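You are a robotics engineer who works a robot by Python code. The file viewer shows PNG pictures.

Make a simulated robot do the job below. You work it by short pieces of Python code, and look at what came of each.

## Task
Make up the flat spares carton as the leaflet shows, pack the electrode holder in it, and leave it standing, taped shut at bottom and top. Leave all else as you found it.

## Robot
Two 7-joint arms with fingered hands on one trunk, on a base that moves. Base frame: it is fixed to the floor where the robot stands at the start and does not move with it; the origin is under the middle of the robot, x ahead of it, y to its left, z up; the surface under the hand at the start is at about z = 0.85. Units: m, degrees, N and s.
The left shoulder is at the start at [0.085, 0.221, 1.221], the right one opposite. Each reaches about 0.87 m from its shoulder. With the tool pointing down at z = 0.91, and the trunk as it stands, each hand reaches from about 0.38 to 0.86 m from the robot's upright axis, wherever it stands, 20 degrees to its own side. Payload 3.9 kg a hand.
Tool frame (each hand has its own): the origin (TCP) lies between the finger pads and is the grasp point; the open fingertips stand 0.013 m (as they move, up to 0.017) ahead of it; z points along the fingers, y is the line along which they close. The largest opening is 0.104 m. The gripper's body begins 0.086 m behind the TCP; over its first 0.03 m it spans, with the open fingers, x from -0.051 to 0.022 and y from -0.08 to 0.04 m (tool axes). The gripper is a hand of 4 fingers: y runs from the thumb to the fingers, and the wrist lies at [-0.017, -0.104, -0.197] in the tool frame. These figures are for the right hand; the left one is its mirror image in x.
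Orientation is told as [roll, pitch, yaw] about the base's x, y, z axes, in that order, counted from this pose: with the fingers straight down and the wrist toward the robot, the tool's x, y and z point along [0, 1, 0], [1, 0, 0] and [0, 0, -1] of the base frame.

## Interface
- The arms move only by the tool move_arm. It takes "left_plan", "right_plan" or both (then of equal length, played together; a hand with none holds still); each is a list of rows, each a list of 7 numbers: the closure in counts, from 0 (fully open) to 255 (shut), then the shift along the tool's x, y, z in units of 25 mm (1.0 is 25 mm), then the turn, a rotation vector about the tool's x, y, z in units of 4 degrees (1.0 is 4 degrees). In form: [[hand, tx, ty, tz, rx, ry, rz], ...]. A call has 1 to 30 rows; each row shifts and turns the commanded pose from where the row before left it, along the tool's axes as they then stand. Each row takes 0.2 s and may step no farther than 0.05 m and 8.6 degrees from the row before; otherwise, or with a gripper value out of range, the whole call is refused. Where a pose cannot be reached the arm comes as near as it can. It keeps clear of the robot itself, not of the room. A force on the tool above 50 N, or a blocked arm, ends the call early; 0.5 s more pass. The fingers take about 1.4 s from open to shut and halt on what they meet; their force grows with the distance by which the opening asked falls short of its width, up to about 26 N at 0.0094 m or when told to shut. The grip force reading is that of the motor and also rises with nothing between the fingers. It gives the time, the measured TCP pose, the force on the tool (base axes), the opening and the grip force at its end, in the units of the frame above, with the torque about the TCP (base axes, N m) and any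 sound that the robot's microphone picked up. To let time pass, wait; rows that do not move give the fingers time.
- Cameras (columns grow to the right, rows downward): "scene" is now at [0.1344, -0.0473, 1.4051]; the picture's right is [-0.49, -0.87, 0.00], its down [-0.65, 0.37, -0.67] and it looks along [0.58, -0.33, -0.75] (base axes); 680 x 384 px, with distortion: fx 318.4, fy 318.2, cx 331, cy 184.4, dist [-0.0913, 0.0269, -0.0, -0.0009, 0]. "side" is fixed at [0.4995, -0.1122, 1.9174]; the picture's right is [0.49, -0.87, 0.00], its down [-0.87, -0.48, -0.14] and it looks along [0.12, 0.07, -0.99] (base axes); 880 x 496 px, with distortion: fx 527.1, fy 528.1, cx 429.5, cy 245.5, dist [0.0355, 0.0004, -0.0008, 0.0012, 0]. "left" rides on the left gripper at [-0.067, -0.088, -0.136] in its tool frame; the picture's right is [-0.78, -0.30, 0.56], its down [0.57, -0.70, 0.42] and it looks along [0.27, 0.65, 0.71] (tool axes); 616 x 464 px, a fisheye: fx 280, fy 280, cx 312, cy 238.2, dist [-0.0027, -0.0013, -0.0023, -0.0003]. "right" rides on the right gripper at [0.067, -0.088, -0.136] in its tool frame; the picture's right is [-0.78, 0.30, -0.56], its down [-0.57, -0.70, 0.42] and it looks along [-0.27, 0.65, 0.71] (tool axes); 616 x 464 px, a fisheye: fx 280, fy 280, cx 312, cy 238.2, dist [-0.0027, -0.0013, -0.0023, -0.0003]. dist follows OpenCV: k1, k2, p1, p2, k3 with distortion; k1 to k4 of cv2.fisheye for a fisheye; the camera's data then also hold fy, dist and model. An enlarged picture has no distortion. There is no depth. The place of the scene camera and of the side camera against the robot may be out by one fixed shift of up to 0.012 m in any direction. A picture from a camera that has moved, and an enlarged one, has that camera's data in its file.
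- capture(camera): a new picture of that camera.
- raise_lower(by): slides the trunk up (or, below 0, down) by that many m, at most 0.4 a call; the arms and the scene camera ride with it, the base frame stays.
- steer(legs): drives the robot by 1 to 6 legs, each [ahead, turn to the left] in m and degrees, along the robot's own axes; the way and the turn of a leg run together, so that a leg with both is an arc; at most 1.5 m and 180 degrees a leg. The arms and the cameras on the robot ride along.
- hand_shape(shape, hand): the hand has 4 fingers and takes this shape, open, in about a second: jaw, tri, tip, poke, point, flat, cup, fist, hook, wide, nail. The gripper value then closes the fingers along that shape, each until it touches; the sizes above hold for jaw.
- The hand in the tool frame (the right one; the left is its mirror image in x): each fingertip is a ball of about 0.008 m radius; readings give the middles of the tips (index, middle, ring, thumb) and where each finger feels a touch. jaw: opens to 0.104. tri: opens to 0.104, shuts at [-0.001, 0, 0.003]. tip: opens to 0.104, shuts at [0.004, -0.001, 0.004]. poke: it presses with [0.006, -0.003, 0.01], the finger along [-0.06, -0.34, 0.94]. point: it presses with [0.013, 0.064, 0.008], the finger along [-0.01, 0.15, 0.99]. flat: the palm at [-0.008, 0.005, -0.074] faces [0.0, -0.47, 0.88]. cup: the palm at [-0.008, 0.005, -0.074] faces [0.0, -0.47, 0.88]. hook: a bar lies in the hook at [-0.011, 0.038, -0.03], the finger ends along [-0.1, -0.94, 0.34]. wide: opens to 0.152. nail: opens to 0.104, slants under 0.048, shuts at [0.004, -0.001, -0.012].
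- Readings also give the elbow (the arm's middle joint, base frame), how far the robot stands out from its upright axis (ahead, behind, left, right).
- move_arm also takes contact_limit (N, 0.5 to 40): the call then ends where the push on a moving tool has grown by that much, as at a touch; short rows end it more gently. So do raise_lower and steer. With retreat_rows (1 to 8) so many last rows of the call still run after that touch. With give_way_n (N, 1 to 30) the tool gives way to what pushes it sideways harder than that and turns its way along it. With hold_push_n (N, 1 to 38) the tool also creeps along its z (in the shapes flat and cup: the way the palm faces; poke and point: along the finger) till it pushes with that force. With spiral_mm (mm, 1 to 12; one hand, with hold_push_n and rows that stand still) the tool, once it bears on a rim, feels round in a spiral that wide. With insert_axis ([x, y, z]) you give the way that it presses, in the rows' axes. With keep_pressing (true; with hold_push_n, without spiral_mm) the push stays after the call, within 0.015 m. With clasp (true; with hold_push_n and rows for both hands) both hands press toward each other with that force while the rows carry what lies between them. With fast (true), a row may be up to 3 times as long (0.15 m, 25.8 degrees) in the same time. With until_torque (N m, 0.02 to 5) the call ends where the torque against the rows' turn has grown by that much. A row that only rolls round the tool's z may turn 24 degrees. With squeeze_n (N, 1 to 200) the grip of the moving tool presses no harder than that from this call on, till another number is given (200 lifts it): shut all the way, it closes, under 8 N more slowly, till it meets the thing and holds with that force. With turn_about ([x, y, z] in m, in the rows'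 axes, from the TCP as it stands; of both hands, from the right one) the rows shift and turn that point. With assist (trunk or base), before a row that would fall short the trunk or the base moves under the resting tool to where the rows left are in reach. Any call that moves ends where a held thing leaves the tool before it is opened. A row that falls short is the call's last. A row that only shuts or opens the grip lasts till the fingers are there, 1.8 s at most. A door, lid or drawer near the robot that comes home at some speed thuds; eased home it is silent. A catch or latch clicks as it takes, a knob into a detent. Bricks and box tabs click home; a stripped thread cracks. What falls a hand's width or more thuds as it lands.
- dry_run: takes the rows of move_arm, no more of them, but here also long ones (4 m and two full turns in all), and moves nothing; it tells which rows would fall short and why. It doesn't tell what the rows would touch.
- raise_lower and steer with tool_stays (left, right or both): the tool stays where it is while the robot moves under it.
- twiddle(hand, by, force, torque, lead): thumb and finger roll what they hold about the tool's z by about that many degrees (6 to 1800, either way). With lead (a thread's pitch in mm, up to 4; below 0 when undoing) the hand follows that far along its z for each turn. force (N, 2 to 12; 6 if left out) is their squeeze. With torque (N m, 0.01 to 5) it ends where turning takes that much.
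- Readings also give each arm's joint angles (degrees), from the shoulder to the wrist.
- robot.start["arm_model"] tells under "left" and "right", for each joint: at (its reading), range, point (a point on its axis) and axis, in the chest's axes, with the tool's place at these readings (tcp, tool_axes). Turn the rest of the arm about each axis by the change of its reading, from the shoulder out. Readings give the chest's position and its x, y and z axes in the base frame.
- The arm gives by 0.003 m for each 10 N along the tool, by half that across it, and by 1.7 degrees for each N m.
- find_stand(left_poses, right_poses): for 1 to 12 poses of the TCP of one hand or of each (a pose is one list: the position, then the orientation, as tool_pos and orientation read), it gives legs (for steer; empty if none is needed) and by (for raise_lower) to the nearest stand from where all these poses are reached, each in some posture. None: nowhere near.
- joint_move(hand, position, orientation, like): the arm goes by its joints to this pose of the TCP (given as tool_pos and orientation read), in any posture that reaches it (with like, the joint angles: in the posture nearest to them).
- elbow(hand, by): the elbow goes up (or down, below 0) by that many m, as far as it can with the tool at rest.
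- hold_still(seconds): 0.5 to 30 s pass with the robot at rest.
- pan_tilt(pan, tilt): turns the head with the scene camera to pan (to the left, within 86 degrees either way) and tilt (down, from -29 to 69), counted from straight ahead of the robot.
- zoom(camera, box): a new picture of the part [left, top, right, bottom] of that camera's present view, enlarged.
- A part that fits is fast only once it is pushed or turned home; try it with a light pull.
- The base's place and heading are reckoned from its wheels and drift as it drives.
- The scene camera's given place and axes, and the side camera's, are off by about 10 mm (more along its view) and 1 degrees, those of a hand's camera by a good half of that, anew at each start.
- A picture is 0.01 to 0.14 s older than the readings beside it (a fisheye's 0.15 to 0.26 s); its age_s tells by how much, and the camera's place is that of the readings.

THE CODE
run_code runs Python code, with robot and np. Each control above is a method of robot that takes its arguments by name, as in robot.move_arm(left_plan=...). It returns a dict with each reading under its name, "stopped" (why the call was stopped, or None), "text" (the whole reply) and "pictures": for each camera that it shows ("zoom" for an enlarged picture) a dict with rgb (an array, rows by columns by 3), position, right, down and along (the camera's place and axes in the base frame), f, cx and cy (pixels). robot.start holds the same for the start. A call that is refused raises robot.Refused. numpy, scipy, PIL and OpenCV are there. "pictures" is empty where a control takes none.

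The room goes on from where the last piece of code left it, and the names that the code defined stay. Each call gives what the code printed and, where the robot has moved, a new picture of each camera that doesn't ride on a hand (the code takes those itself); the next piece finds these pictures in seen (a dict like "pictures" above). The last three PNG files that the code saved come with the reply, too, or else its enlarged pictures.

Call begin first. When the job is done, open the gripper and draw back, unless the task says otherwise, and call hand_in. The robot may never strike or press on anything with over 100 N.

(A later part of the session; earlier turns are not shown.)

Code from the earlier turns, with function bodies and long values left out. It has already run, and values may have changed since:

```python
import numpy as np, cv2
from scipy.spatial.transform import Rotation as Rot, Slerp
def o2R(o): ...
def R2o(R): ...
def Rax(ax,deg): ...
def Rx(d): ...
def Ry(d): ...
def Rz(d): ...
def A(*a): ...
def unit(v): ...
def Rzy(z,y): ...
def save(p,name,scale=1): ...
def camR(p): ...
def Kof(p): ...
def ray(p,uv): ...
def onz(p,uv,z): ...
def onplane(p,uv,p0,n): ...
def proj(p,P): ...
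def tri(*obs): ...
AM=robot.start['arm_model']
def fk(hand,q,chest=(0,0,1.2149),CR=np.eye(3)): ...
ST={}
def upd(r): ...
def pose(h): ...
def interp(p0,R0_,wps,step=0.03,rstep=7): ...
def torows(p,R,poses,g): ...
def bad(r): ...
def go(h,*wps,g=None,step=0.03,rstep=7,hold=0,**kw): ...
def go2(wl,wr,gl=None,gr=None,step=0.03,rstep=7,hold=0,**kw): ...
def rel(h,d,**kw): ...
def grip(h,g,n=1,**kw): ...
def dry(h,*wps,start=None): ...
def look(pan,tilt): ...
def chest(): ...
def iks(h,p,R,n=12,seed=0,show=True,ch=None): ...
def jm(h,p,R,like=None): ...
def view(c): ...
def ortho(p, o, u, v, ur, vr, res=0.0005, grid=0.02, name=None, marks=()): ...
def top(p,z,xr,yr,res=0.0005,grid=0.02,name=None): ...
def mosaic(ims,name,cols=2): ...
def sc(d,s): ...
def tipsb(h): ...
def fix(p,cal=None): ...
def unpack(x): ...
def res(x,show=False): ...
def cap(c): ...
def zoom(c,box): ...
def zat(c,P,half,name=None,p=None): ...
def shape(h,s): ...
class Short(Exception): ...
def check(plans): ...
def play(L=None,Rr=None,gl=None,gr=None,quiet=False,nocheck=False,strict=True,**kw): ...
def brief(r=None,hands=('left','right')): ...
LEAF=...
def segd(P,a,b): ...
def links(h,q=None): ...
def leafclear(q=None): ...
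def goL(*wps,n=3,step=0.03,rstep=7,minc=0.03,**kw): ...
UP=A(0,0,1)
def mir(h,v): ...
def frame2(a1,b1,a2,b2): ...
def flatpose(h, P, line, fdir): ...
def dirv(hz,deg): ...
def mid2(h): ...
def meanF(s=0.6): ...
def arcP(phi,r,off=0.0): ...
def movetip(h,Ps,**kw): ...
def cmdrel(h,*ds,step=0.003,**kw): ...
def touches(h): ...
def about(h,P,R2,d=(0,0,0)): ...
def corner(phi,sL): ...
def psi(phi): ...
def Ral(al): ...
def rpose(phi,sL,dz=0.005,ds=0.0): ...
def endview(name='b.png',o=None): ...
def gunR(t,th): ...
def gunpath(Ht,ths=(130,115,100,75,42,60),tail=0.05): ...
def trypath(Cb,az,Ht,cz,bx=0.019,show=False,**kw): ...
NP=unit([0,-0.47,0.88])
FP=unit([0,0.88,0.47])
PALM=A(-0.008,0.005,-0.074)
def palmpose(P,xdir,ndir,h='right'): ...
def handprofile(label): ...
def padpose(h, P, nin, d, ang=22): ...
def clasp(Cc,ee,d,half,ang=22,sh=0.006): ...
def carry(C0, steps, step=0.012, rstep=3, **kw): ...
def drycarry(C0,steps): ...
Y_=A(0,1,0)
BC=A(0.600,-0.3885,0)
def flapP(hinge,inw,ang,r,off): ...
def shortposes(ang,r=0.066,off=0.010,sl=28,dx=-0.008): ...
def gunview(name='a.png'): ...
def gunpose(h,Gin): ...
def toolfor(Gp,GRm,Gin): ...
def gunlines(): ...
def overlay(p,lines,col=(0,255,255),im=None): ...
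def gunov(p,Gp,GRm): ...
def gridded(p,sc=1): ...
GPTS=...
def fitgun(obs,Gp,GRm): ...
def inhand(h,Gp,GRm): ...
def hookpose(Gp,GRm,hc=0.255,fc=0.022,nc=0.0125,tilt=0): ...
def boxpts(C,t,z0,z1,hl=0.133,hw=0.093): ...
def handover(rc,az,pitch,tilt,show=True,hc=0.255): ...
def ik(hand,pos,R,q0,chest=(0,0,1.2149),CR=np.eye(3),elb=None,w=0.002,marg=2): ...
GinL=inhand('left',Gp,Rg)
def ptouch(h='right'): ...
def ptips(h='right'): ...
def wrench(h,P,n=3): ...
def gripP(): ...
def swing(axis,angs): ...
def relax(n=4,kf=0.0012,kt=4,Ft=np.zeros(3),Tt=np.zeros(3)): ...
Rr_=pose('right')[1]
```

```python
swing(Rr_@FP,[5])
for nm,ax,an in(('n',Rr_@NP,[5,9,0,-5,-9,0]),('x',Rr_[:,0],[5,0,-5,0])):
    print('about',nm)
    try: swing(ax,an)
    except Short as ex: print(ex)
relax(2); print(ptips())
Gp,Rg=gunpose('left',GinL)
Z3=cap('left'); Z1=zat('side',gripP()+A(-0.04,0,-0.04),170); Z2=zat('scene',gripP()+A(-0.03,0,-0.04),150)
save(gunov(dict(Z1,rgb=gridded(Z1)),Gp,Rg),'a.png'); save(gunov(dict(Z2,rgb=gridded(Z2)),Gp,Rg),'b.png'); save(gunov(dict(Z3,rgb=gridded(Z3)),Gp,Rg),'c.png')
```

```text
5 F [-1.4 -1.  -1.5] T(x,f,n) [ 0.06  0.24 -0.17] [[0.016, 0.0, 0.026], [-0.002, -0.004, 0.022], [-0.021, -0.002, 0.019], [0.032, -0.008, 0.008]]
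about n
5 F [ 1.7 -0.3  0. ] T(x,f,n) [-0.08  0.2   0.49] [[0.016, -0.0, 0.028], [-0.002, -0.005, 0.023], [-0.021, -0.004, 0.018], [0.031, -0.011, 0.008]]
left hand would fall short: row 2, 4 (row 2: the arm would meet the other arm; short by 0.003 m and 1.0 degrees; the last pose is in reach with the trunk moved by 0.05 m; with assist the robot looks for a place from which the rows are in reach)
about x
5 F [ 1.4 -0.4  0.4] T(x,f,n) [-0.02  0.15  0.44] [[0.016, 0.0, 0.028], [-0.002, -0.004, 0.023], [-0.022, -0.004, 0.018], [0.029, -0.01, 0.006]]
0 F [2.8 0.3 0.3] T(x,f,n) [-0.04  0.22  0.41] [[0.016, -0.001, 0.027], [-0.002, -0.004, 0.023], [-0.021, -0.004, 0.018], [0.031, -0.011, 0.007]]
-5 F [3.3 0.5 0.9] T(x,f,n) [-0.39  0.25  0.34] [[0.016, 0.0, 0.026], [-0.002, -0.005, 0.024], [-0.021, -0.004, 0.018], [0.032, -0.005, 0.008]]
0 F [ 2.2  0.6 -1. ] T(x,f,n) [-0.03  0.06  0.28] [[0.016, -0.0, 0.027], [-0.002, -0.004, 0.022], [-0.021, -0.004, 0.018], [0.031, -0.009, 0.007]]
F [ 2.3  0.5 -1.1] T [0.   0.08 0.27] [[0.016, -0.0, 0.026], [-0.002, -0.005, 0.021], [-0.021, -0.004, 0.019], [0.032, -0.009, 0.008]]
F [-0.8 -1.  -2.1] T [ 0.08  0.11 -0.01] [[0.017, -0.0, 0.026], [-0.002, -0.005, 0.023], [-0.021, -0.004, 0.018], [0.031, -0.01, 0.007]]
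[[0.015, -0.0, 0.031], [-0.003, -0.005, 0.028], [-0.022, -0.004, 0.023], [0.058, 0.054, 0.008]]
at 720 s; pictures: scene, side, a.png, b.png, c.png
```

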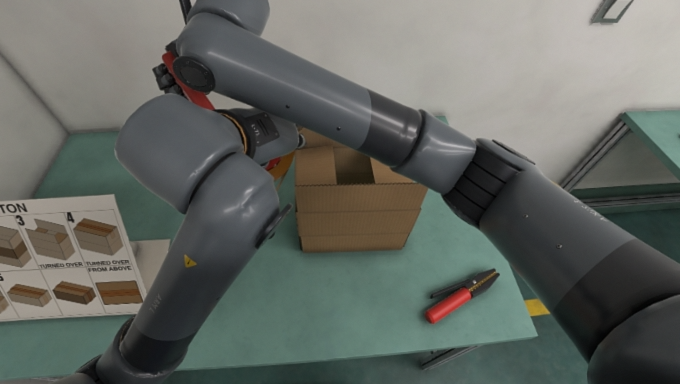

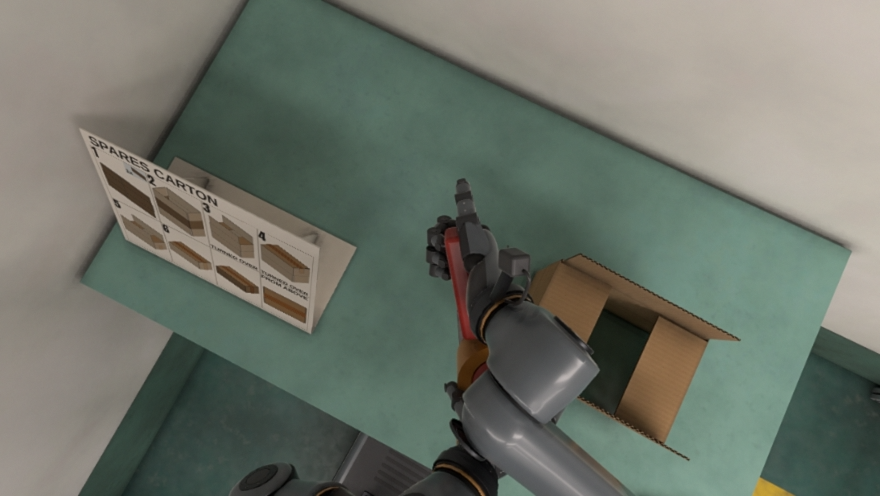

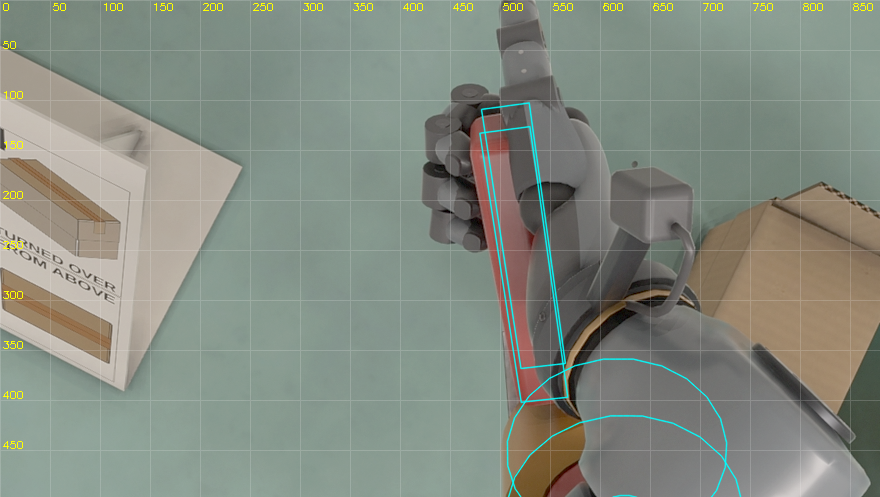

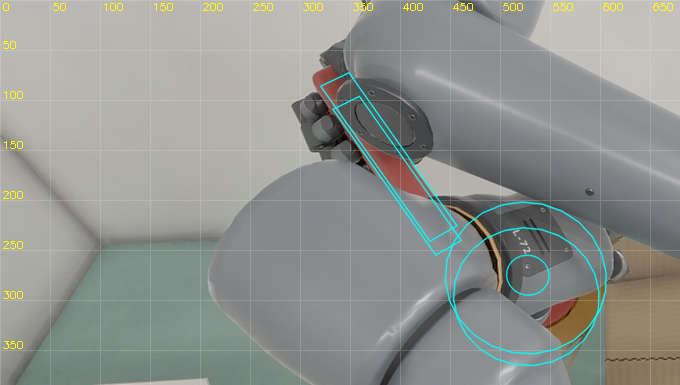

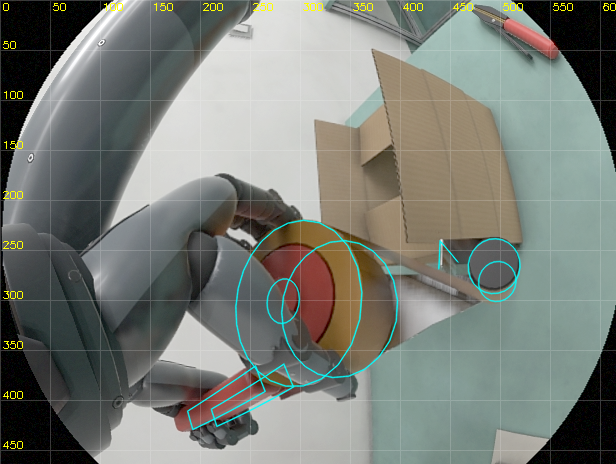

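```python
GinR=inhand('right',*gunpose('left',GinL)); print(GinR)
WR=A(-0.017,-0.104,-0.197); print('wrist in gun',GinR[1].T@(WR-GinR[0]))
def tvec(az): return A(np.cos(np.radians(az)),np.sin(np.radians(az)),0)
def gunpath(Ht,ths=(120,112,105,80,42,58),tail=0.05):
    u0=0.133+0.012
    return [(-u0,Ht-tail,ths[0]),(-u0,Ht,ths[1]),(-0.06,Ht+0.012,ths[2]),(0.05,Ht+0.012,ths[2]),(0.133,Ht+0.012,ths[3]),(u0,Ht-tail-0.02,ths[4]),(u0,Ht-tail-0.02,ths[5])]
def segseg(a,b,c_,d): return segd(np.linspace(a,b,12),c_,d)
def linksq(h,q,ch):
    t,R,pts=fk(h,q,*ch); s=1 if h=='right' else -1
    return [(pts[1],pts[3],0.07),(pts[3],pts[5],0.06),(pts[5],t+R@A(-0.01*s,0,-0.09),0.055),(t+R@A(0.067*s,-0.088,-0.136),t+R@A(0.03*s,-0.08,-0.14),0.025)]
def margin(h,q,ep,eo):
    rg=np.array(AM[h]['range']); return np.min(np.minimum(q-rg[:,0],rg[:,1]-q)) if ep<0.002 and eo<1 else -ep*1000-eo
def evalplace(Cb,az,Ht,cz,bx=0.019,hd=0,show=False,**kw):
    t=tvec(az); w=np.cross(UP,t); ch=(A(bx,-0.315,cz),Rz(hd)); Cb=A(Cb[0],Cb[1],0)
    R1=Rzy(-UP,w); h1=(Cb+0.06*t+UP*(Ht+0.012),R1); R2=Rax(t,20)@R1
    if (R2[:,2]@w)<0: R2=Rax(t,-20)@R1
    h2=(Cb+0.02*t-0.05*w+UP*(Ht+0.008)-R2@A(0,0.06,0.003),R2)
    q1,ep,eo,_=ik('left',*h1,A(40,50,-50,80,60,-50,-50),*ch); m1=margin('left',q1,ep,eo)
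    q2,ep,eo,_=ik('left',*h2,q1,*ch); m2=margin('left',q2,ep,eo)
    q=A(20,45,-10,80,60,-50,60); ms=[]; ds=[]; xs=[]
    for i,(u,z,th) in enumerate(gunpath(Ht,**kw)):
        Rg=gunR(t,th); Gp=Cb+UP*z+u*t; p,R=toolfor(Gp,Rg,GinR)
        q,ep,eo,pts=ik('right',p,R,q,*ch); ms.append(round(margin('right',q,ep,eo)))
        RLk=linksq('right',q,ch)+[(Gp+Rg@A(0.1,0.06,0),Gp+Rg@A(0.29,0.03,0),0.04)]
        ds.append(round(min(segseg(a,b,c_,d)-r1-r2 for a,b,r1 in RLk for c_,d,r2 in linksq('left',q1 if i<3 else q2,ch)),2))
        if show: print(round(u,3),round(z,3),th,q.round(0),'elb',pts[3].round(2),'wr',pts[5].round(2),'tcp',p.round(2))
    lc=min(segd(LEAF,a,b)-r_ for qq in(q1,q2) for a,b,r_ in linksq('left',qq,ch))
    print(Cb[:2],az,Ht,cz,'bx',bx,'hd',hd,'L',round(m1),round(m2),'leaf %.2f'%lc,'R',ms,'d',[float(x) for x in ds])
for az in (120,135,150):
    for Cb in ((0.50,-0.30),(0.55,-0.36),(0.48,-0.38)):
        evalplace(Cb,az,1.045,1.42)
```

```text
(array([-0.272 , -0.0169, -0.1043]), array([[ 0.9639,  0.2088, -0.165 ],
       [ 0.0609,  0.4305,  0.9005],
       [ 0.2591, -0.8781,  0.4023]]))
wrist in gun [ 0.2165  0.0972 -0.1578]
[ 0.5 -0.3] 120 1.045 1.42 bx 0.019 hd 0 L 34 -21 leaf 0.19 R [32, 35, 24, 14, 20, 21, 25] d [0.22, 0.19, 0.1, 0.04, -0.05, 0.04, -0.01]
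[ 0.55 -0.36] 120 1.045 1.42 bx 0.019 hd 0 L 31 -53 leaf 0.21 R [35, 37, 37, 23, 18, 29, 33] d [0.22, 0.19, 0.1, 0.03, -0.02, 0.03, -0.01]
[ 0.48 -0.38] 120 1.045 1.42 bx 0.019 hd 0 L 37 -17 leaf 0.20 R [35, 37, 23, 10, 9, 33, 25] d [0.22, 0.19, 0.1, 0.04, -0.01, 0.03, -0.01]
[ 0.5 -0.3] 135 1.045 1.42 bx 0.019 hd 0 L 40 13 leaf 0.14 R [34, 35, 37, 23, 12, 33, 25] d [0.22, 0.19, 0.1, 0.05, 0.04, 0.04, 0.0]
[ 0.55 -0.36] 135 1.045 1.42 bx 0.019 hd 0 L 38 -24 leaf 0.19 R [-13, 33, 37, 33, 8, 26, 22] d [0.22, 0.19, 0.1, 0.04, 0.03, 0.04, -0.01]
[ 0.48 -0.38] 135 1.045 1.42 bx 0.019 hd 0 L 41 20 leaf 0.17 R [29, 37, 38, 19, -17, 20, 15] d [0.2, 0.19, 0.1, 0.05, 0.07, 0.06, 0.05]
[ 0.5 -0.3] 150 1.045 1.42 bx 0.019 hd 0 L 33 27 leaf 0.08 R [-21, 28, 35, 33, 4, 20, 17] d [0.21, 0.19, 0.1, 0.05, 0.07, 0.08, 0.08]
[ 0.55 -0.36] 150 1.045 1.42 bx 0.019 hd 0 L 46 24 leaf 0.14 R [-52, -25, 34, 36, 9, 11, 17] d [0.19, 0.19, 0.1, 0.05, 0.07, 0.09, 0.08]
[ 0.48 -0.38] 150 1.045 1.42 bx 0.019 hd 0 L 34 34 leaf 0.12 R [-18, 23, 37, 29, -4, 2, -5] d [0.18, 0.17, 0.1, 0.05, 0.07, 0.12, 0.1]
at 720 s; pictures: none, as the robot has not moved
```

```python
def hold2pose(Cb,t,Ht,u=0.03,lat=0.06,yawoff=35,lean=15):
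    w=np.cross(UP,t); y=np.cos(np.radians(yawoff))*w-np.sin(np.radians(yawoff))*t
    R=Rzy(np.sin(np.radians(lean))*y-np.cos(np.radians(lean))*UP,y)
    return A(Cb[0],Cb[1],Ht+0.008)+u*t-lat*w-R@A(0.011,0.008,0.004),R
def evalplace(Cb,az,Ht,czA,czB,bx=0.019,show=False,**kw):
    t=tvec(az); w=np.cross(UP,t); chA=(A(bx,-0.315,czA),np.eye(3)); chB=(A(bx,-0.315,czB),np.eye(3)); Cb=A(Cb[0],Cb[1],0)
    h1=(Cb+0.06*t+UP*(Ht+0.012),Rzy(-UP,w)); h2=hold2pose(Cb,t,Ht)
    q1,ep,eo,p1=ik('left',*h1,A(40,50,-50,80,60,-50,-50),*chA); m1=margin('left',q1,ep,eo)
    q2,ep,eo,p2=ik('left',*h2,q1,*chB); m2=margin('left',q2,ep,eo)
    q=A(20,45,-10,80,60,-50,60); ms=[]; ds=[]
    for i,(u,z,th) in enumerate(gunpath(Ht,**kw)):
        ch=chA if i<3 else chB
        Rg=gunR(t,th); Gp=Cb+UP*z+u*t; p,R=toolfor(Gp,Rg,GinR)
        q,ep,eo,pts=ik('right',p,R,q,*ch); ms.append(round(margin('right',q,ep,eo)))
        RLk=linksq('right',q,ch)+[(Gp+Rg@A(0.1,0.06,0),Gp+Rg@A(0.29,0.03,0),0.04)]
        ds.append(round(min(segseg(a,b,c_,d)-r1-r2 for a,b,r1 in RLk for c_,d,r2 in linksq('left',q1 if i<3 else q2,ch)),2))
        if show: print(round(u,3),round(z,3),th,q.round(0),'elb',pts[3].round(2),'wr',pts[5].round(2),'tcp',p.round(2))
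    lc=min(segd(LEAF,a,b)-r_ for qq,ch in((q1,chA),(q2,chB)) for a,b,r_ in linksq('left',qq,ch))
    print(Cb[:2],az,Ht,czA,czB,'L',round(m1),round(m2),'leaf %.2f'%lc,'R',ms,'d',[float(x) for x in ds])
    if show: print(q1.round(0),p1[3],q2.round(0),p2[3])
for az in (135,145):
    for Cb in ((0.53,-0.30),(0.56,-0.33),(0.52,-0.36)):
        evalplace(Cb,az,1.045,1.34,1.48)
evalplace((0.54,-0.33),138,1.045,1.34,1.48,show=True); evalplace((0.54,-0.33),138,0.958,1.28,1.42,show=True)
```

```text
[ 0.53 -0.3 ] 135 1.045 1.34 1.48 L 36 45 leaf 0.11 R [35, 37, 39, 34, 17, 33, 34] d [0.22, 0.19, 0.1, 0.02, 0.0, 0.03, 0.03]
[ 0.56 -0.33] 135 1.045 1.34 1.48 L 34 44 leaf 0.13 R [33, 39, 38, 34, 17, 39, 32] d [0.22, 0.19, 0.1, 0.02, 0.0, 0.03, 0.02]
[ 0.52 -0.36] 135 1.045 1.34 1.48 L 38 50 leaf 0.14 R [36, 40, 39, 34, 9, 33, 27] d [0.21, 0.19, 0.1, 0.02, 0.0, 0.05, 0.04]
[ 0.53 -0.3 ] 145 1.045 1.34 1.48 L 37 51 leaf 0.11 R [-5, 37, 37, 34, 14, 33, 29] d [0.21, 0.19, 0.1, 0.02, 0.0, 0.07, 0.04]
[ 0.56 -0.33] 145 1.045 1.34 1.48 L 39 53 leaf 0.12 R [-24, 20, 37, 34, 17, 31, 28] d [0.2, 0.19, 0.1, 0.02, 0.0, 0.07, 0.04]
[ 0.52 -0.36] 145 1.045 1.34 1.48 L 38 48 leaf 0.14 R [-6, 31, 39, 36, 9, 27, 24] d [0.18, 0.18, 0.1, 0.02, 0.0, 0.07, 0.04]
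-0.145 0.995 120 [ 52.  16.  32.  41. 106. -83.  37.] elb [ 0.35 -0.59  1.2 ] wr [ 0.68 -0.67  1.13] tcp [ 0.75 -0.5   1.26]
-0.145 1.045 112 [ 44.  16.  21.  65. 110. -75.  45.] elb [ 0.32 -0.6   1.17] wr [ 0.67 -0.66  1.21] tcp [ 0.72 -0.47  1.32]
-0.06 1.057 105 [ 28.  15.   7.  98. 110. -60.  52.] elb [ 0.26 -0.6   1.11] wr [ 0.59 -0.59  1.24] tcp [ 0.63 -0.39  1.34]
0.05 1.057 105 [  9.  11.  -6. 104. 114. -55.  32.] elb [ 0.17 -0.59  1.2 ] wr [ 0.51 -0.51  1.24] tcp [ 0.55 -0.32  1.34]
0.133 1.057 80 [  3.  23. -37. 130.  83. -31.  35.] elb [ 0.13 -0.63  1.21] wr [ 0.38 -0.4   1.29] tcp [ 0.39 -0.18  1.34]
0.145 0.975 42 [  7.  20. -77. 109.  -7. -10.  72.] elb [ 0.13 -0.61  1.2 ] wr [ 0.25 -0.29  1.19] tcp [ 0.27 -0.07  1.15]
0.145 0.975 58 [ 13.  29. -74. 114.   3.  -1.  85.] elb [ 0.17 -0.65  1.22] wr [ 0.3  -0.33  1.21] tcp [ 0.31 -0.11  1.21]
[ 0.54 -0.33] 138 1.045 1.34 1.48 L 37 48 leaf 0.12 R [32, 39, 38, 34, 14, 35, 30] d [0.21, 0.19, 0.1, 0.02, 0.0, 0.05, 0.04]
[ 65.  46. -63.  99. 113. -78. -72.] [0.3538 0.0462 1.2904] [ 33.  35. -40.  83.  97. -67. -72.] [0.272  0.0422 1.2919]
-0.145 0.908 120 [ 57.  17.  40.  28.  99. -88.  29.] elb [ 0.36 -0.59  1.16] wr [ 0.68 -0.67  1.05] tcp [ 0.75 -0.5   1.17]
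-0.145 0.958 112 [ 44.  15.  22.  62. 111. -76.  41.] elb [ 0.32 -0.59  1.1 ] wr [ 0.67 -0.66  1.12] tcp [ 0.72 -0.47  1.24]
-0.06 0.97 105 [ 27.  15.   7.  96. 111. -62.  48.] elb [ 0.25 -0.6   1.05] wr [ 0.59 -0.59  1.15] tcp [ 0.63 -0.39  1.26]
0.05 0.97 105 [  8.  10.  -6. 100. 116. -57.  28.] elb [ 0.16 -0.58  1.14] wr [ 0.51 -0.51  1.15] tcp [ 0.55 -0.32  1.26]
0.133 0.97 80 [  1.  22. -37. 127.  89. -31.  27.] elb [ 0.12 -0.63  1.15] wr [ 0.38 -0.4   1.2 ] tcp [ 0.39 -0.18  1.25]
0.145 0.888 42 [  5.  19. -77. 105.  -2.  -7.  66.] elb [ 0.12 -0.61  1.14] wr [ 0.25 -0.29  1.1 ] tcp [ 0.27 -0.07  1.06]
0.145 0.888 58 [ 12.  28. -74. 111.   8.   2.  79.] elb [ 0.16 -0.65  1.16] wr [ 0.3  -0.33  1.12] tcp [ 0.31 -0.11  1.12]
[ 0.54 -0.33] 138 0.958 1.28 1.42 L 38 49 leaf 0.08 R [26, 38, 38, 33, 17, 39, 33] d [0.21, 0.19, 0.1, 0.02, 0.0, 0.05, 0.04]
[ 63.  45. -65.  98. 110. -77. -74.] [0.3519 0.0427 1.2164] [ 32.  33. -40.  78.  96. -66. -76.] [0.2713 0.03   1.2232]
at 720 s; pictures: none, as the robot has not moved
```

```python
HOOK_REL=GinR
r=grip('right',0,n=2); print(ptips())
n_=pose('right')[1]@NP
r=cmdrel('right',-0.07*n_,step=0.01)
r=go('right',(A(0.60,-0.45,1.38),o2R([60,20,0])),(A(0.58,-0.68,1.28),o2R([50,20,0])))
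Gp,Rg=gunpose('left',GinL)
Z1=zat('side',Gp+Rg@A(0.15,0.04,0),210); Z2=zat('scene',Gp+Rg@A(0.19,0.04,0),170); Z3=cap('left')
save(gunov(dict(Z1,rgb=gridded(Z1)),Gp,Rg),'a.png'); save(gunov(dict(Z2,rgb=gridded(Z2)),Gp,Rg),'b.png'); save(gunov(dict(Z3,rgb=gridded(Z3)),Gp,Rg),'c.png')
```

```text
t=722.0 stopped=None
 right p=[0.5676, -0.0483, 1.3112] o=[61.8, 44.6, -10.8] F=[1.3, -1.1, -0.4] T=[0.02, 0.05, 0.06] gap=0.0398 gf=0.1 q=[62.7, 12.0, -49.7, 93.7, 51.4, -67.4, 132.7] elb=[0.3697, -0.5172, 1.3115]
  | left_mean force: [-1.32, 0.53, -3.43]
  | left_touch: [[-0.01, 0.0488, 0.0037], [0.011, 0.052, 0.0046], [0.031, 0.0471, 0.0019], [-0.0003, -0.0542, -0.0098]]
  | right_mean force: [1.46, -0.86, -0.76]
  | right_touch: [-, -, -, [0.0226, -0.0048, -0.0675]]
[[0.018, 0.052, 0.038], [-0.002, 0.059, 0.041], [-0.025, 0.051, 0.039], [0.06, 0.054, 0.009]]
t=723.9 stopped=None
 right p=[0.601, -0.111, 1.3102] o=[61.8, 44.5, -10.9] F=[0.1, -0.4, -0.2] T=[-0.01, 0.01, -0.03] gap=0.0398 gf=0.0 q=[59.3, 18.9, -44.9, 96.1, 56.7, -68.4, 125.4] elb=[0.3674, -0.5563, 1.3089]
  | left_touch: [[-0.01, 0.0493, 0.004], [0.0115, 0.0525, 0.0052], [0.0306, 0.048, 0.0019], [-0.0009, -0.0532, -0.0087]]
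t=728.6 stopped=None
 right p=[0.5811, -0.6822, 1.2781] o=[50.3, 19.9, 0.2] F=[-0.2, -0.7, 0.0] T=[0.02, -0.01, -0.01] gap=0.0398 gf=0.1 q=[18.7, 63.6, 7.5, 91.3, 100.0, -84.4, 35.6] elb=[0.1849, -0.7892, 1.3182]
  | left_touch: [[-0.0097, 0.0487, 0.0036], [0.011, 0.0527, 0.0048], [0.031, 0.0479, 0.0018], [-0.0011, -0.0538, -0.0082]]
at 729 s; pictures: scene, side, a.png, b.png, c.png
```

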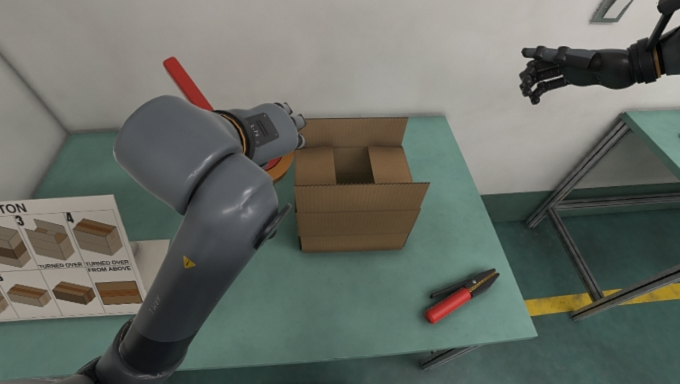

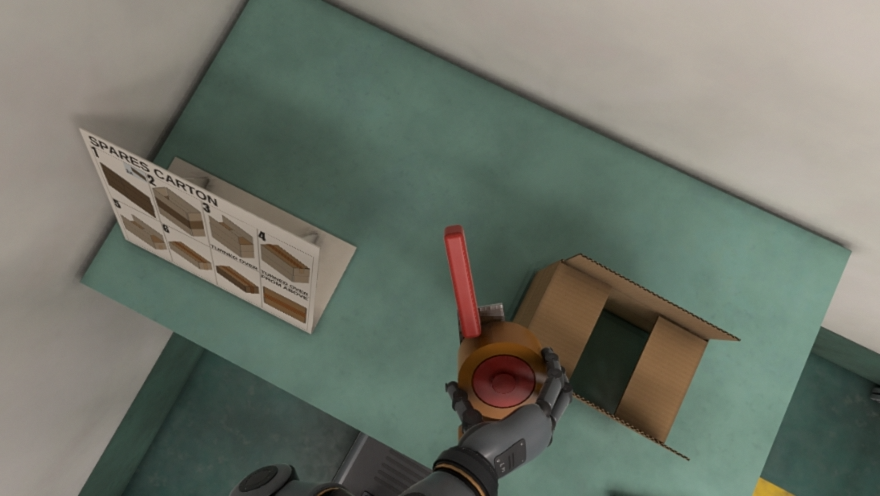

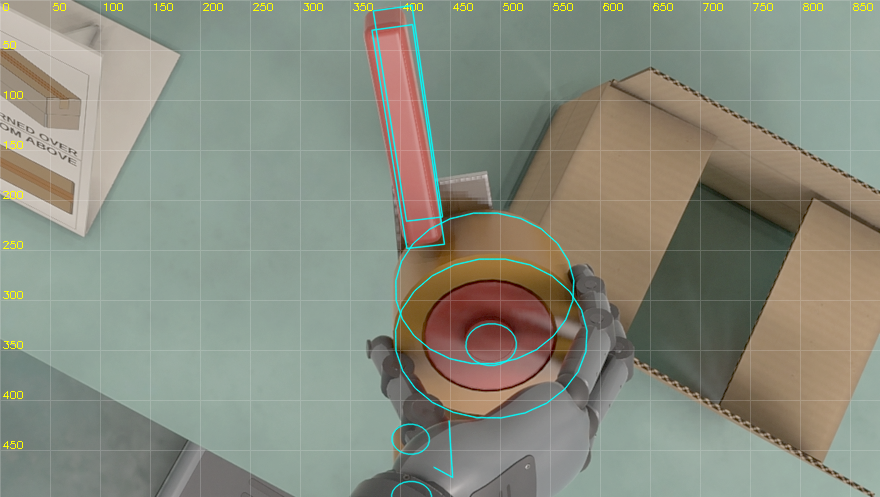

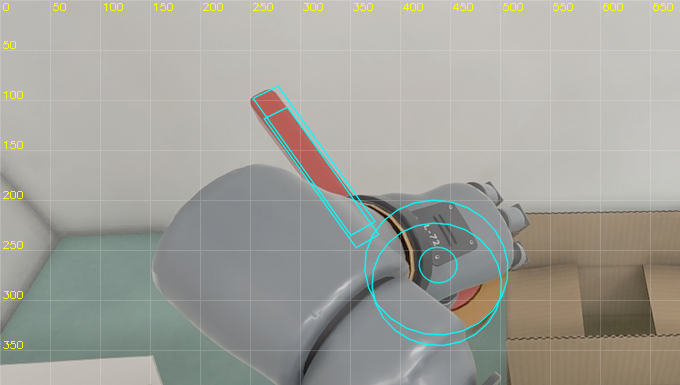

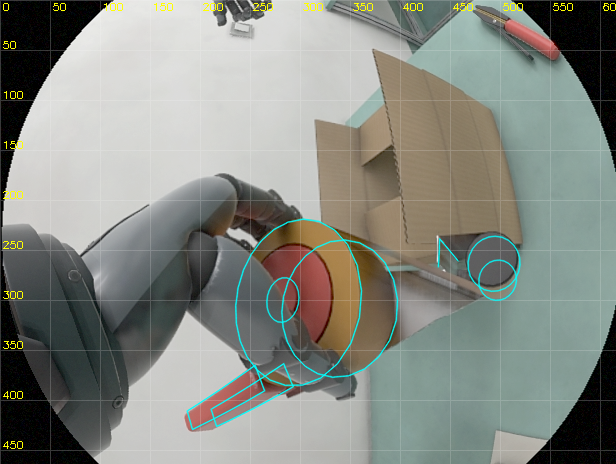

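```python
GUNPTS=np.concatenate([np.concatenate([np.linspace(a,b,3) for a,b in zip(l[:-1],l[1:])]) for l in gunlines()]+[[GPTS['pc']]])
from scipy.spatial import cKDTree
def boxdist(P,C,t,z1,hl=0.133,hw=0.093):
    n=np.cross(UP,t); D=P-A(C[0],C[1],0); d=np.c_[np.abs(D@t)-hl,np.abs(D@n)-hw,D[:,2]-z1]
    return np.min(np.linalg.norm(np.maximum(d,0),axis=1)+np.minimum(d.max(1),0))
def gunclear(h,Gin,wps,box):
    mb=ml=mz=9
    for p,R in interp(*pose(h),wps,0.02,4):
        P=(p+R@Gin[0])+GUNPTS@(R@Gin[1]).T
        mb=min(mb,boxdist(P,*box)); ml=min(ml,cKDTree(LEAF).query(P)[0].min()); mz=min(mz,P[:,2].min())
    print('gun clearance: box %.3f leaflet %.3f lowest %.3f'%(mb,ml,mz)); return mb,ml,mz
def flatgun(rc,az,z=0.878):
    hh=tvec(az); Rg=np.array([hh,A(hh[1],-hh[0],0),-UP]).T; return A(rc[0],rc[1],z)-Rg@A(0.105,0.0594,0),Rg
p,R=pose('left')
W=[(p+A(0,0.09,0),R),toolfor(*flatgun((0.42,-0.13),25,1.08),GinL),toolfor(*flatgun((0.385,-0.10),25,0.90),GinL)]
cl=gunclear('left',GinL,W,(BC,Y_,1.133))
if min(cl[:2])>0.025:
    r=goL(*W,step=0.02,rstep=4)
    r=go('left',toolfor(*flatgun((0.385,-0.10),25,0.87),GinL),step=0.003,contact_limit=4); meanF()
    print(gunpose('left',GinL)[0])
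```

```text
gun clearance: box 0.075 leaflet 0.071 lowest 0.874
Traceback (most recent call last):
  File "code94", line 19, in <module>
    r=goL(*W,step=0.02,rstep=4)
  File "code40", line 11, in goL
    P=interp(*pose('left'),wps,step,rstep); check({'left':P})
                                            ~~~~~^^^^^^^^^^^^
  File "code34", line 11, in check
    if 'every row is in reach' not in r['text']: raise Short(r['text'].split('\n')[0])
                                                 ^^^^^^^^^^^^^^^^^^^^^^^^^^^^^^^^^^^^^
Short: left hand would fall short: row 3, 4, 5, 6, 7 (row 3: the arm would meet the robot's body; short by 0.004 m and 0.0 degrees; another posture of the arm reaches the last pose; with assist the robot looks for a place from which the rows are in reach)
at 729 s; pictures: scene, side
```

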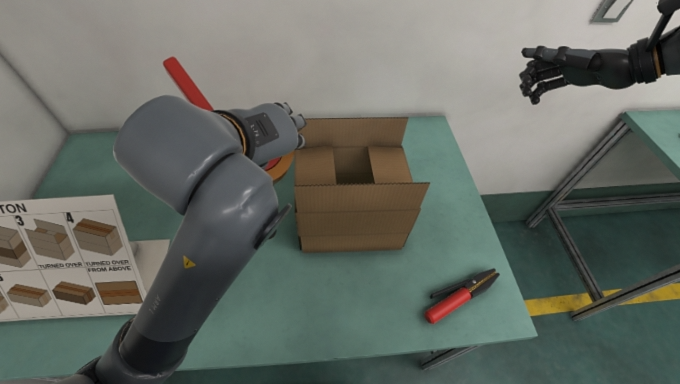

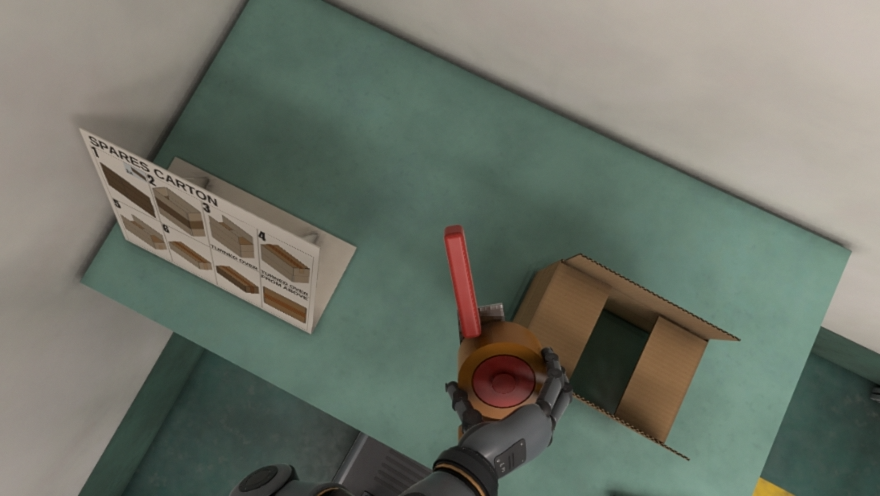

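```python
W=[(p+A(0.04,0.07,0),Ry(10)@R),toolfor(*flatgun((0.48,-0.14),25,1.13),GinL),toolfor(*flatgun((0.42,-0.13),25,1.02),GinL),toolfor(*flatgun((0.385,-0.10),25,0.90),GinL)]
cl=gunclear('left',GinL,W,(BC,Y_,1.133))
if min(cl[:2])>0.025:
    r=goL(*W,step=0.02,rstep=4)
    r=go('left',toolfor(*flatgun((0.385,-0.10),25,0.87),GinL),step=0.003,contact_limit=4); meanF()
    print(gunpose('left',GinL)[0])
```

```text
gun clearance: box 0.059 leaflet 0.071 lowest 0.874
t=738.5 stopped=None
 left p=[0.3773, -0.1039, 0.9142] o=[7.6, 5.4, -67.5] F=[0.5, -0.4, -4.0] T=[-0.04, 0.12, 0.01] gap=0.0914 gf=25.9 q=[-23.8, 20.1, -14.7, 119.5, 35.6, -67.3, -59.6] elb=[-0.0118, -0.0012, 1.1632]
  | left_touch: [[-0.0101, 0.0498, 0.0036], [0.0115, 0.0516, 0.0052], [0.0307, 0.0475, 0.0022], [-0.0009, -0.0545, -0.008]]
clear [np.float64(0.41), np.float64(0.117), np.float64(0.116), np.float64(0.172)]
t=741.0 stopped=stopped in row 10 (left hand): the force on the tool changed by as much as was asked; the commanded pose now lies on the row's line, as far along as the tool got
 left p=[0.3753, -0.1028, 0.8926] o=[7.7, 5.4, -67.4] F=[0.2, 0.3, -2.4] T=[-0.03, 0.04, -0.02] gap=0.0914 gf=25.9 q=[-23.3, 19.1, -15.2, 115.4, 35.5, -64.5, -61.7] elb=[-0.0103, -0.0065, 1.1634]
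  | left_touch: [[-0.01, 0.0487, 0.004], [0.0115, 0.0522, 0.005], [0.0302, 0.0483, 0.0021], [-0.0012, -0.0534, -0.0079]]
meanF L [-0.42, -0.32, -2.97] R [0.17, 0.12, -0.45] touch [[-0.0097, 0.0492, 0.0037], [0.0102, 0.052, 0.0052], [0.0313, 0.0476, 0.0017], [-0.0012, -0.054, -0.0084]] None
[ 0.2632 -0.09    0.8788]
at 742 s; pictures: scene, side
```

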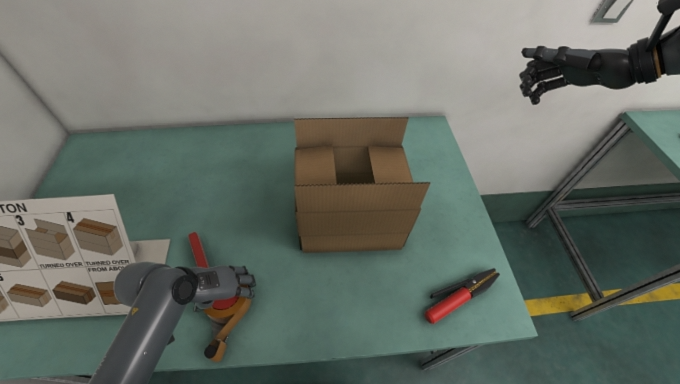

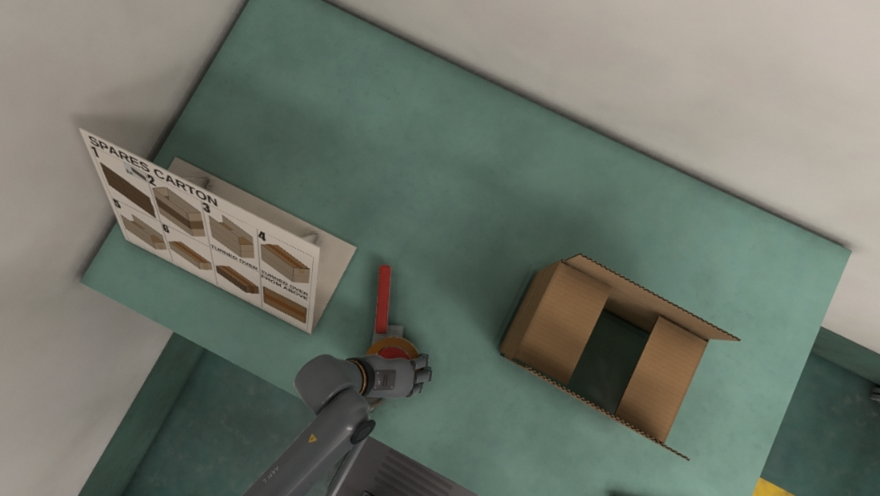

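```python
r=rel('left',UP*-0.002,quiet=True)
r=grip('left',0,n=2)
r=goL((pose('left')[0]+UP*0.08,None),(A(0.52,-0.08,1.15),o2R([0,0,-40])),(A(0.58,-0.05,1.28),o2R([-20,0,-20])))
shape('right','jaw')
Z=zat('side',[0.6,-0.39,1.08],210)
top(Z,1.1325,(0.46,0.74),(-0.57,-0.21),0.0005,0.02,'a.png')
```

```text
t=745.1 stopped=None
 left p=[0.3755, -0.1028, 0.8925] o=[8.0, 5.3, -67.4] F=[-0.3, 0.3, -0.3] T=[0.01, -0.01, 0.02] gap=0.1509 gf=0.0 q=[-23.2, 19.1, -15.2, 115.4, 35.4, -64.4, -61.7] elb=[-0.009, -0.0047, 1.1594]
  | left_mean force: [-0.31, -0.2, -0.04]
  | right_mean force: [0.01, -0.01, 0.08]
t=752.3 stopped=None
 left p=[0.5812, -0.0488, 1.2794] o=[-20.1, 0.1, -20.3] F=[-0.1, 0.1, 0.4] T=[-0.01, -0.01, 0.01] gap=0.1509 gf=0.1 q=[26.2, 34.5, 9.2, 112.9, 61.9, -99.8, 13.5] elb=[0.2424, 0.064, 1.2314]
clear [np.float64(0.216), np.float64(0.193), np.float64(0.213), np.float64(0.29)]
at 753 s; pictures: scene, side, a.png
```

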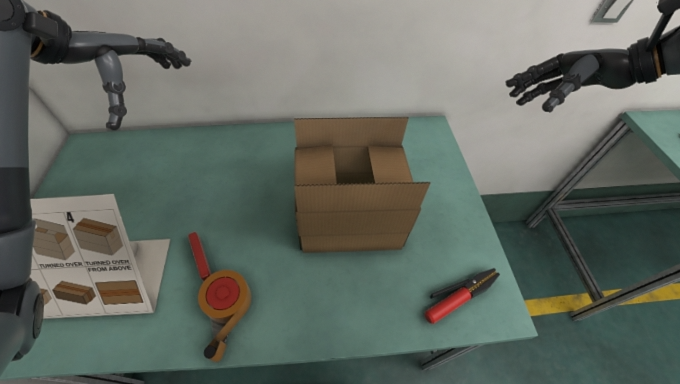

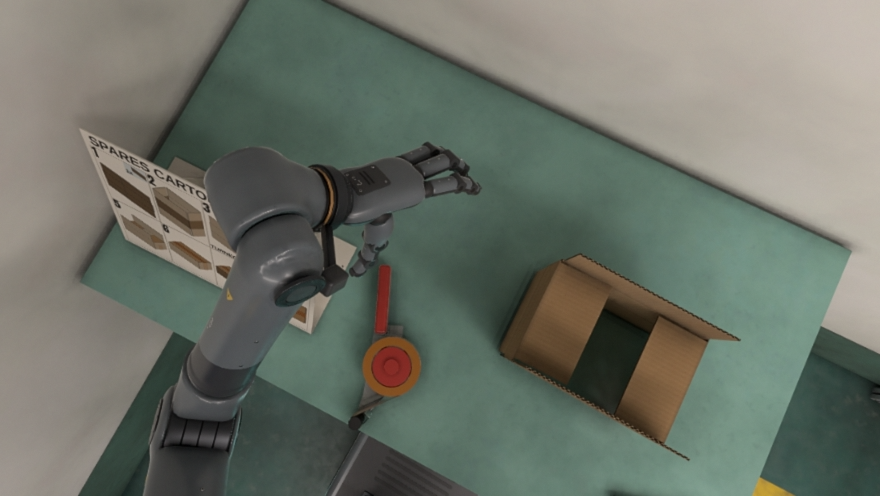

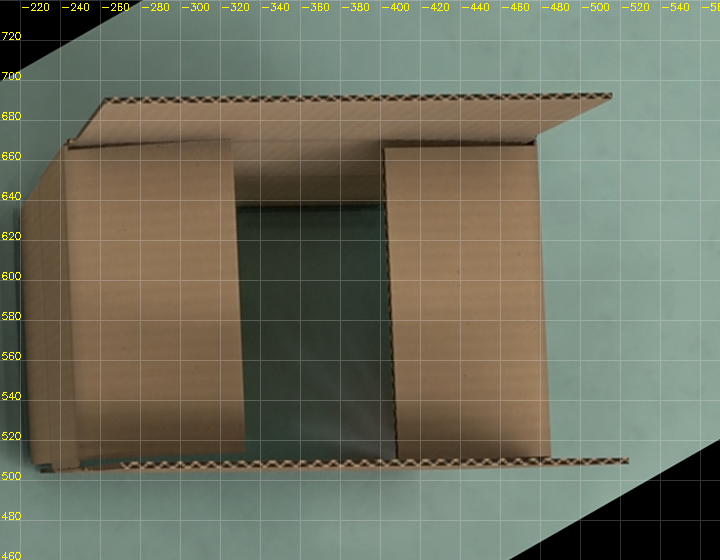

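```python
Rp=o2R([0,0,0.5]); Pp=A(0.508,-0.397+0.008,1.112)
r=go('right',(A(0.54,-0.55,1.24),o2R([10,0,0])),(Pp+UP*0.07,Rp),g=130)
r=go('right',(Pp+UP*0.05,Rp),quiet=True)
r=go('right',(Pp,Rp),step=0.008,contact_limit=3)
r=grip('right',255,n=2,squeeze_n=15)
AZ=138; TT=tvec(AZ); WW=np.cross(UP,TT); CB=A(0.54,-0.33,0)
Pn=CB+0.091*WW+0.008*TT+UP*1.113; Rn=o2R([0,0,AZ-90])
r=go('right',(Pn,Rn),step=0.004,rstep=1.5,contact_limit=6); meanF()
def boxtop(z,name='a.png',cam='side',C=None,t=None,res=0.0005):
    C=CB if C is None else C; t=TT if t is None else t
    Z=zat(cam,A(C[0],C[1],z),230 if cam=='side' else 200)
    return ortho(Z,A(C[0],C[1],z),-t,-np.cross(UP,t),(-0.19,0.19),(-0.14,0.14),res,0.02,name)
boxtop(1.1325)
```

```text
t=756.9 stopped=None
 right p=[0.509, -0.3856, 1.1801] o=[-0.1, -0.1, 0.5] F=[1.0, 0.2, 0.2] T=[-0.01, 0.02, -0.02] gap=0.0511 gf=0.1 q=[36.6, 47.5, -52.4, 133.4, 23.6, -94.5, 73.3] elb=[0.273, -0.7094, 1.2748]
t=760.0 stopped=None
 right p=[0.5074, -0.3881, 1.1133] o=[-0.1, 0.3, 0.6] F=[-0.3, 1.1, -0.1] T=[0.01, 0.04, 0.01] gap=0.0511 gf=0.1 q=[31.8, 47.7, -58.5, 128.5, 16.0, -86.3, 74.8] elb=[0.2519, -0.7134, 1.2558]
t=762.8 stopped=None
 right p=[0.5074, -0.388, 1.113] o=[-0.1, 0.3, 0.6] F=[-0.7, 0.3, -0.3] T=[0.02, -0.05, 0.02] gap=0.0002 gf=15.6 q=[31.8, 47.7, -58.6, 128.4, 16.0, -86.2, 74.8] elb=[0.2519, -0.7134, 1.2558]
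  | left_mean force: [0.04, 0.17, -0.07]
  | right_mean force: [-0.06, 0.14, 0.18]
  | right_touch: [[0.0071, -0.0015, 0.0037], [-0.0106, -0.0015, 0.0039], [-0.0301, -0.0015, 0.0], [0.0, -0.0051, 0.0027]]
t=769.9 stopped=None
 right p=[0.4727, -0.3936, 1.1129] o=[0.2, -0.4, 47.8] F=[0.4, -0.3, 0.2] T=[0.02, -0.04, -0.01] gap=0.0002 gf=15.3 q=[32.7, 67.3, -57.2, 134.7, 43.2, -51.6, 30.1] elb=[0.2252, -0.7792, 1.332]
  | right_touch: [[0.0072, 0.0005, 0.0051], [-0.011, -0.0017, 0.003], [-0.0287, -0.0033, -0.0014], [0.0, -0.0055, 0.0028]]
meanF L [-0.32, 0.54, -0.43] R [0.87, -0.06, 0.31] touch None [[0.0078, -0.0004, 0.0039], [-0.0107, -0.0018, 0.0028], [-0.0291, -0.003, -0.0007], [0.0, -0.0053, 0.003]]
at 771 s; pictures: scene, side, a.png
```

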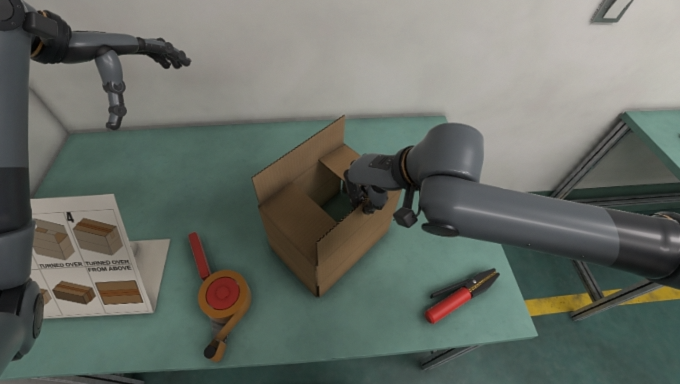

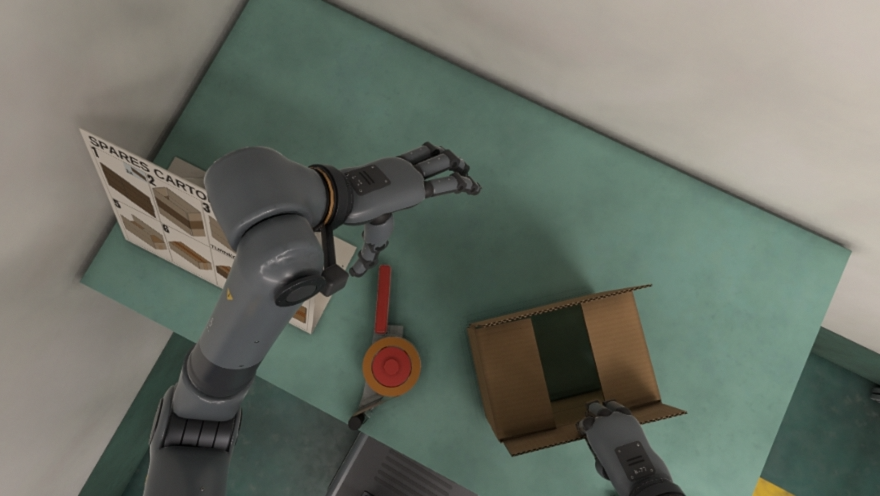

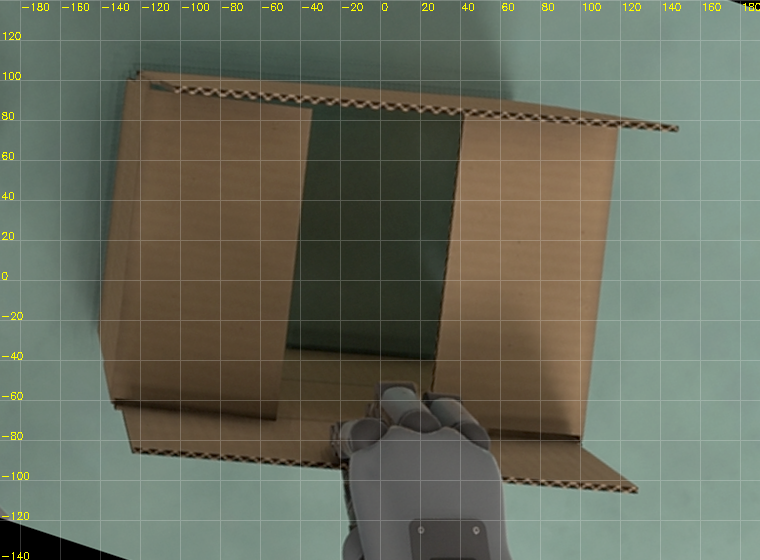

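```python
import inspect
names="A unit Rax Rzy o2R R2o frame2 tvec dirv upd pose brief chest go go2 goL play rel cmdrel grip dry jm shape look carry drycarry about meanF wrench touches tipsb mid2 ptouch ptips fk ik iks links segd flatpose padpose palmpose clasp flapP shortposes cap zoom zat proj onz onplane tri ortho top boxtop gunview gridded overlay gunov mosaic save fitgun gunpose inhand toolfor gunR gunpath flatgun handover hookpose gripP swing relax gunclear boxdist evalplace hold2pose leafclear".split()
brief()
boxtop(1.1325,'a.png')
p=cap('scene'); save(p,'b.png',2)
p=cap('side'); save(p,'c.png',1)
```

```text
t=770.5 stopped=None
 left p=[0.5806, -0.0497, 1.2789] o=[-20.1, 0.2, -20.3] F=[0.4, -0.5, -0.5] T=[0.03, -0.02, -0.02] gap=0.1509 gf=0.1 q=[26.3, 34.5, 9.2, 112.9, 61.9, -99.8, 13.6] elb=[0.2434, 0.0704, 1.2312]
 right p=[0.4725, -0.3937, 1.1128] o=[0.2, -0.3, 47.7] F=[0.6, -0.6, 0.5] T=[0.01, -0.04, -0.05] gap=0.0002 gf=15.5 q=[32.7, 67.3, -57.2, 134.7, 43.2, -51.7, 30.1] elb=[0.2252, -0.7792, 1.332]
  | left_mean force: [-0.32, 0.54, -0.43]
  | right_mean force: [0.87, -0.06, 0.31]
  | right_touch: [[0.0078, -0.0004, 0.0039], [-0.0107, -0.0018, 0.0028], [-0.0291, -0.003, -0.0007], [0.0, -0.0053, 0.003]]
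at 771 s; pictures: a.png, b.png, c.png
```

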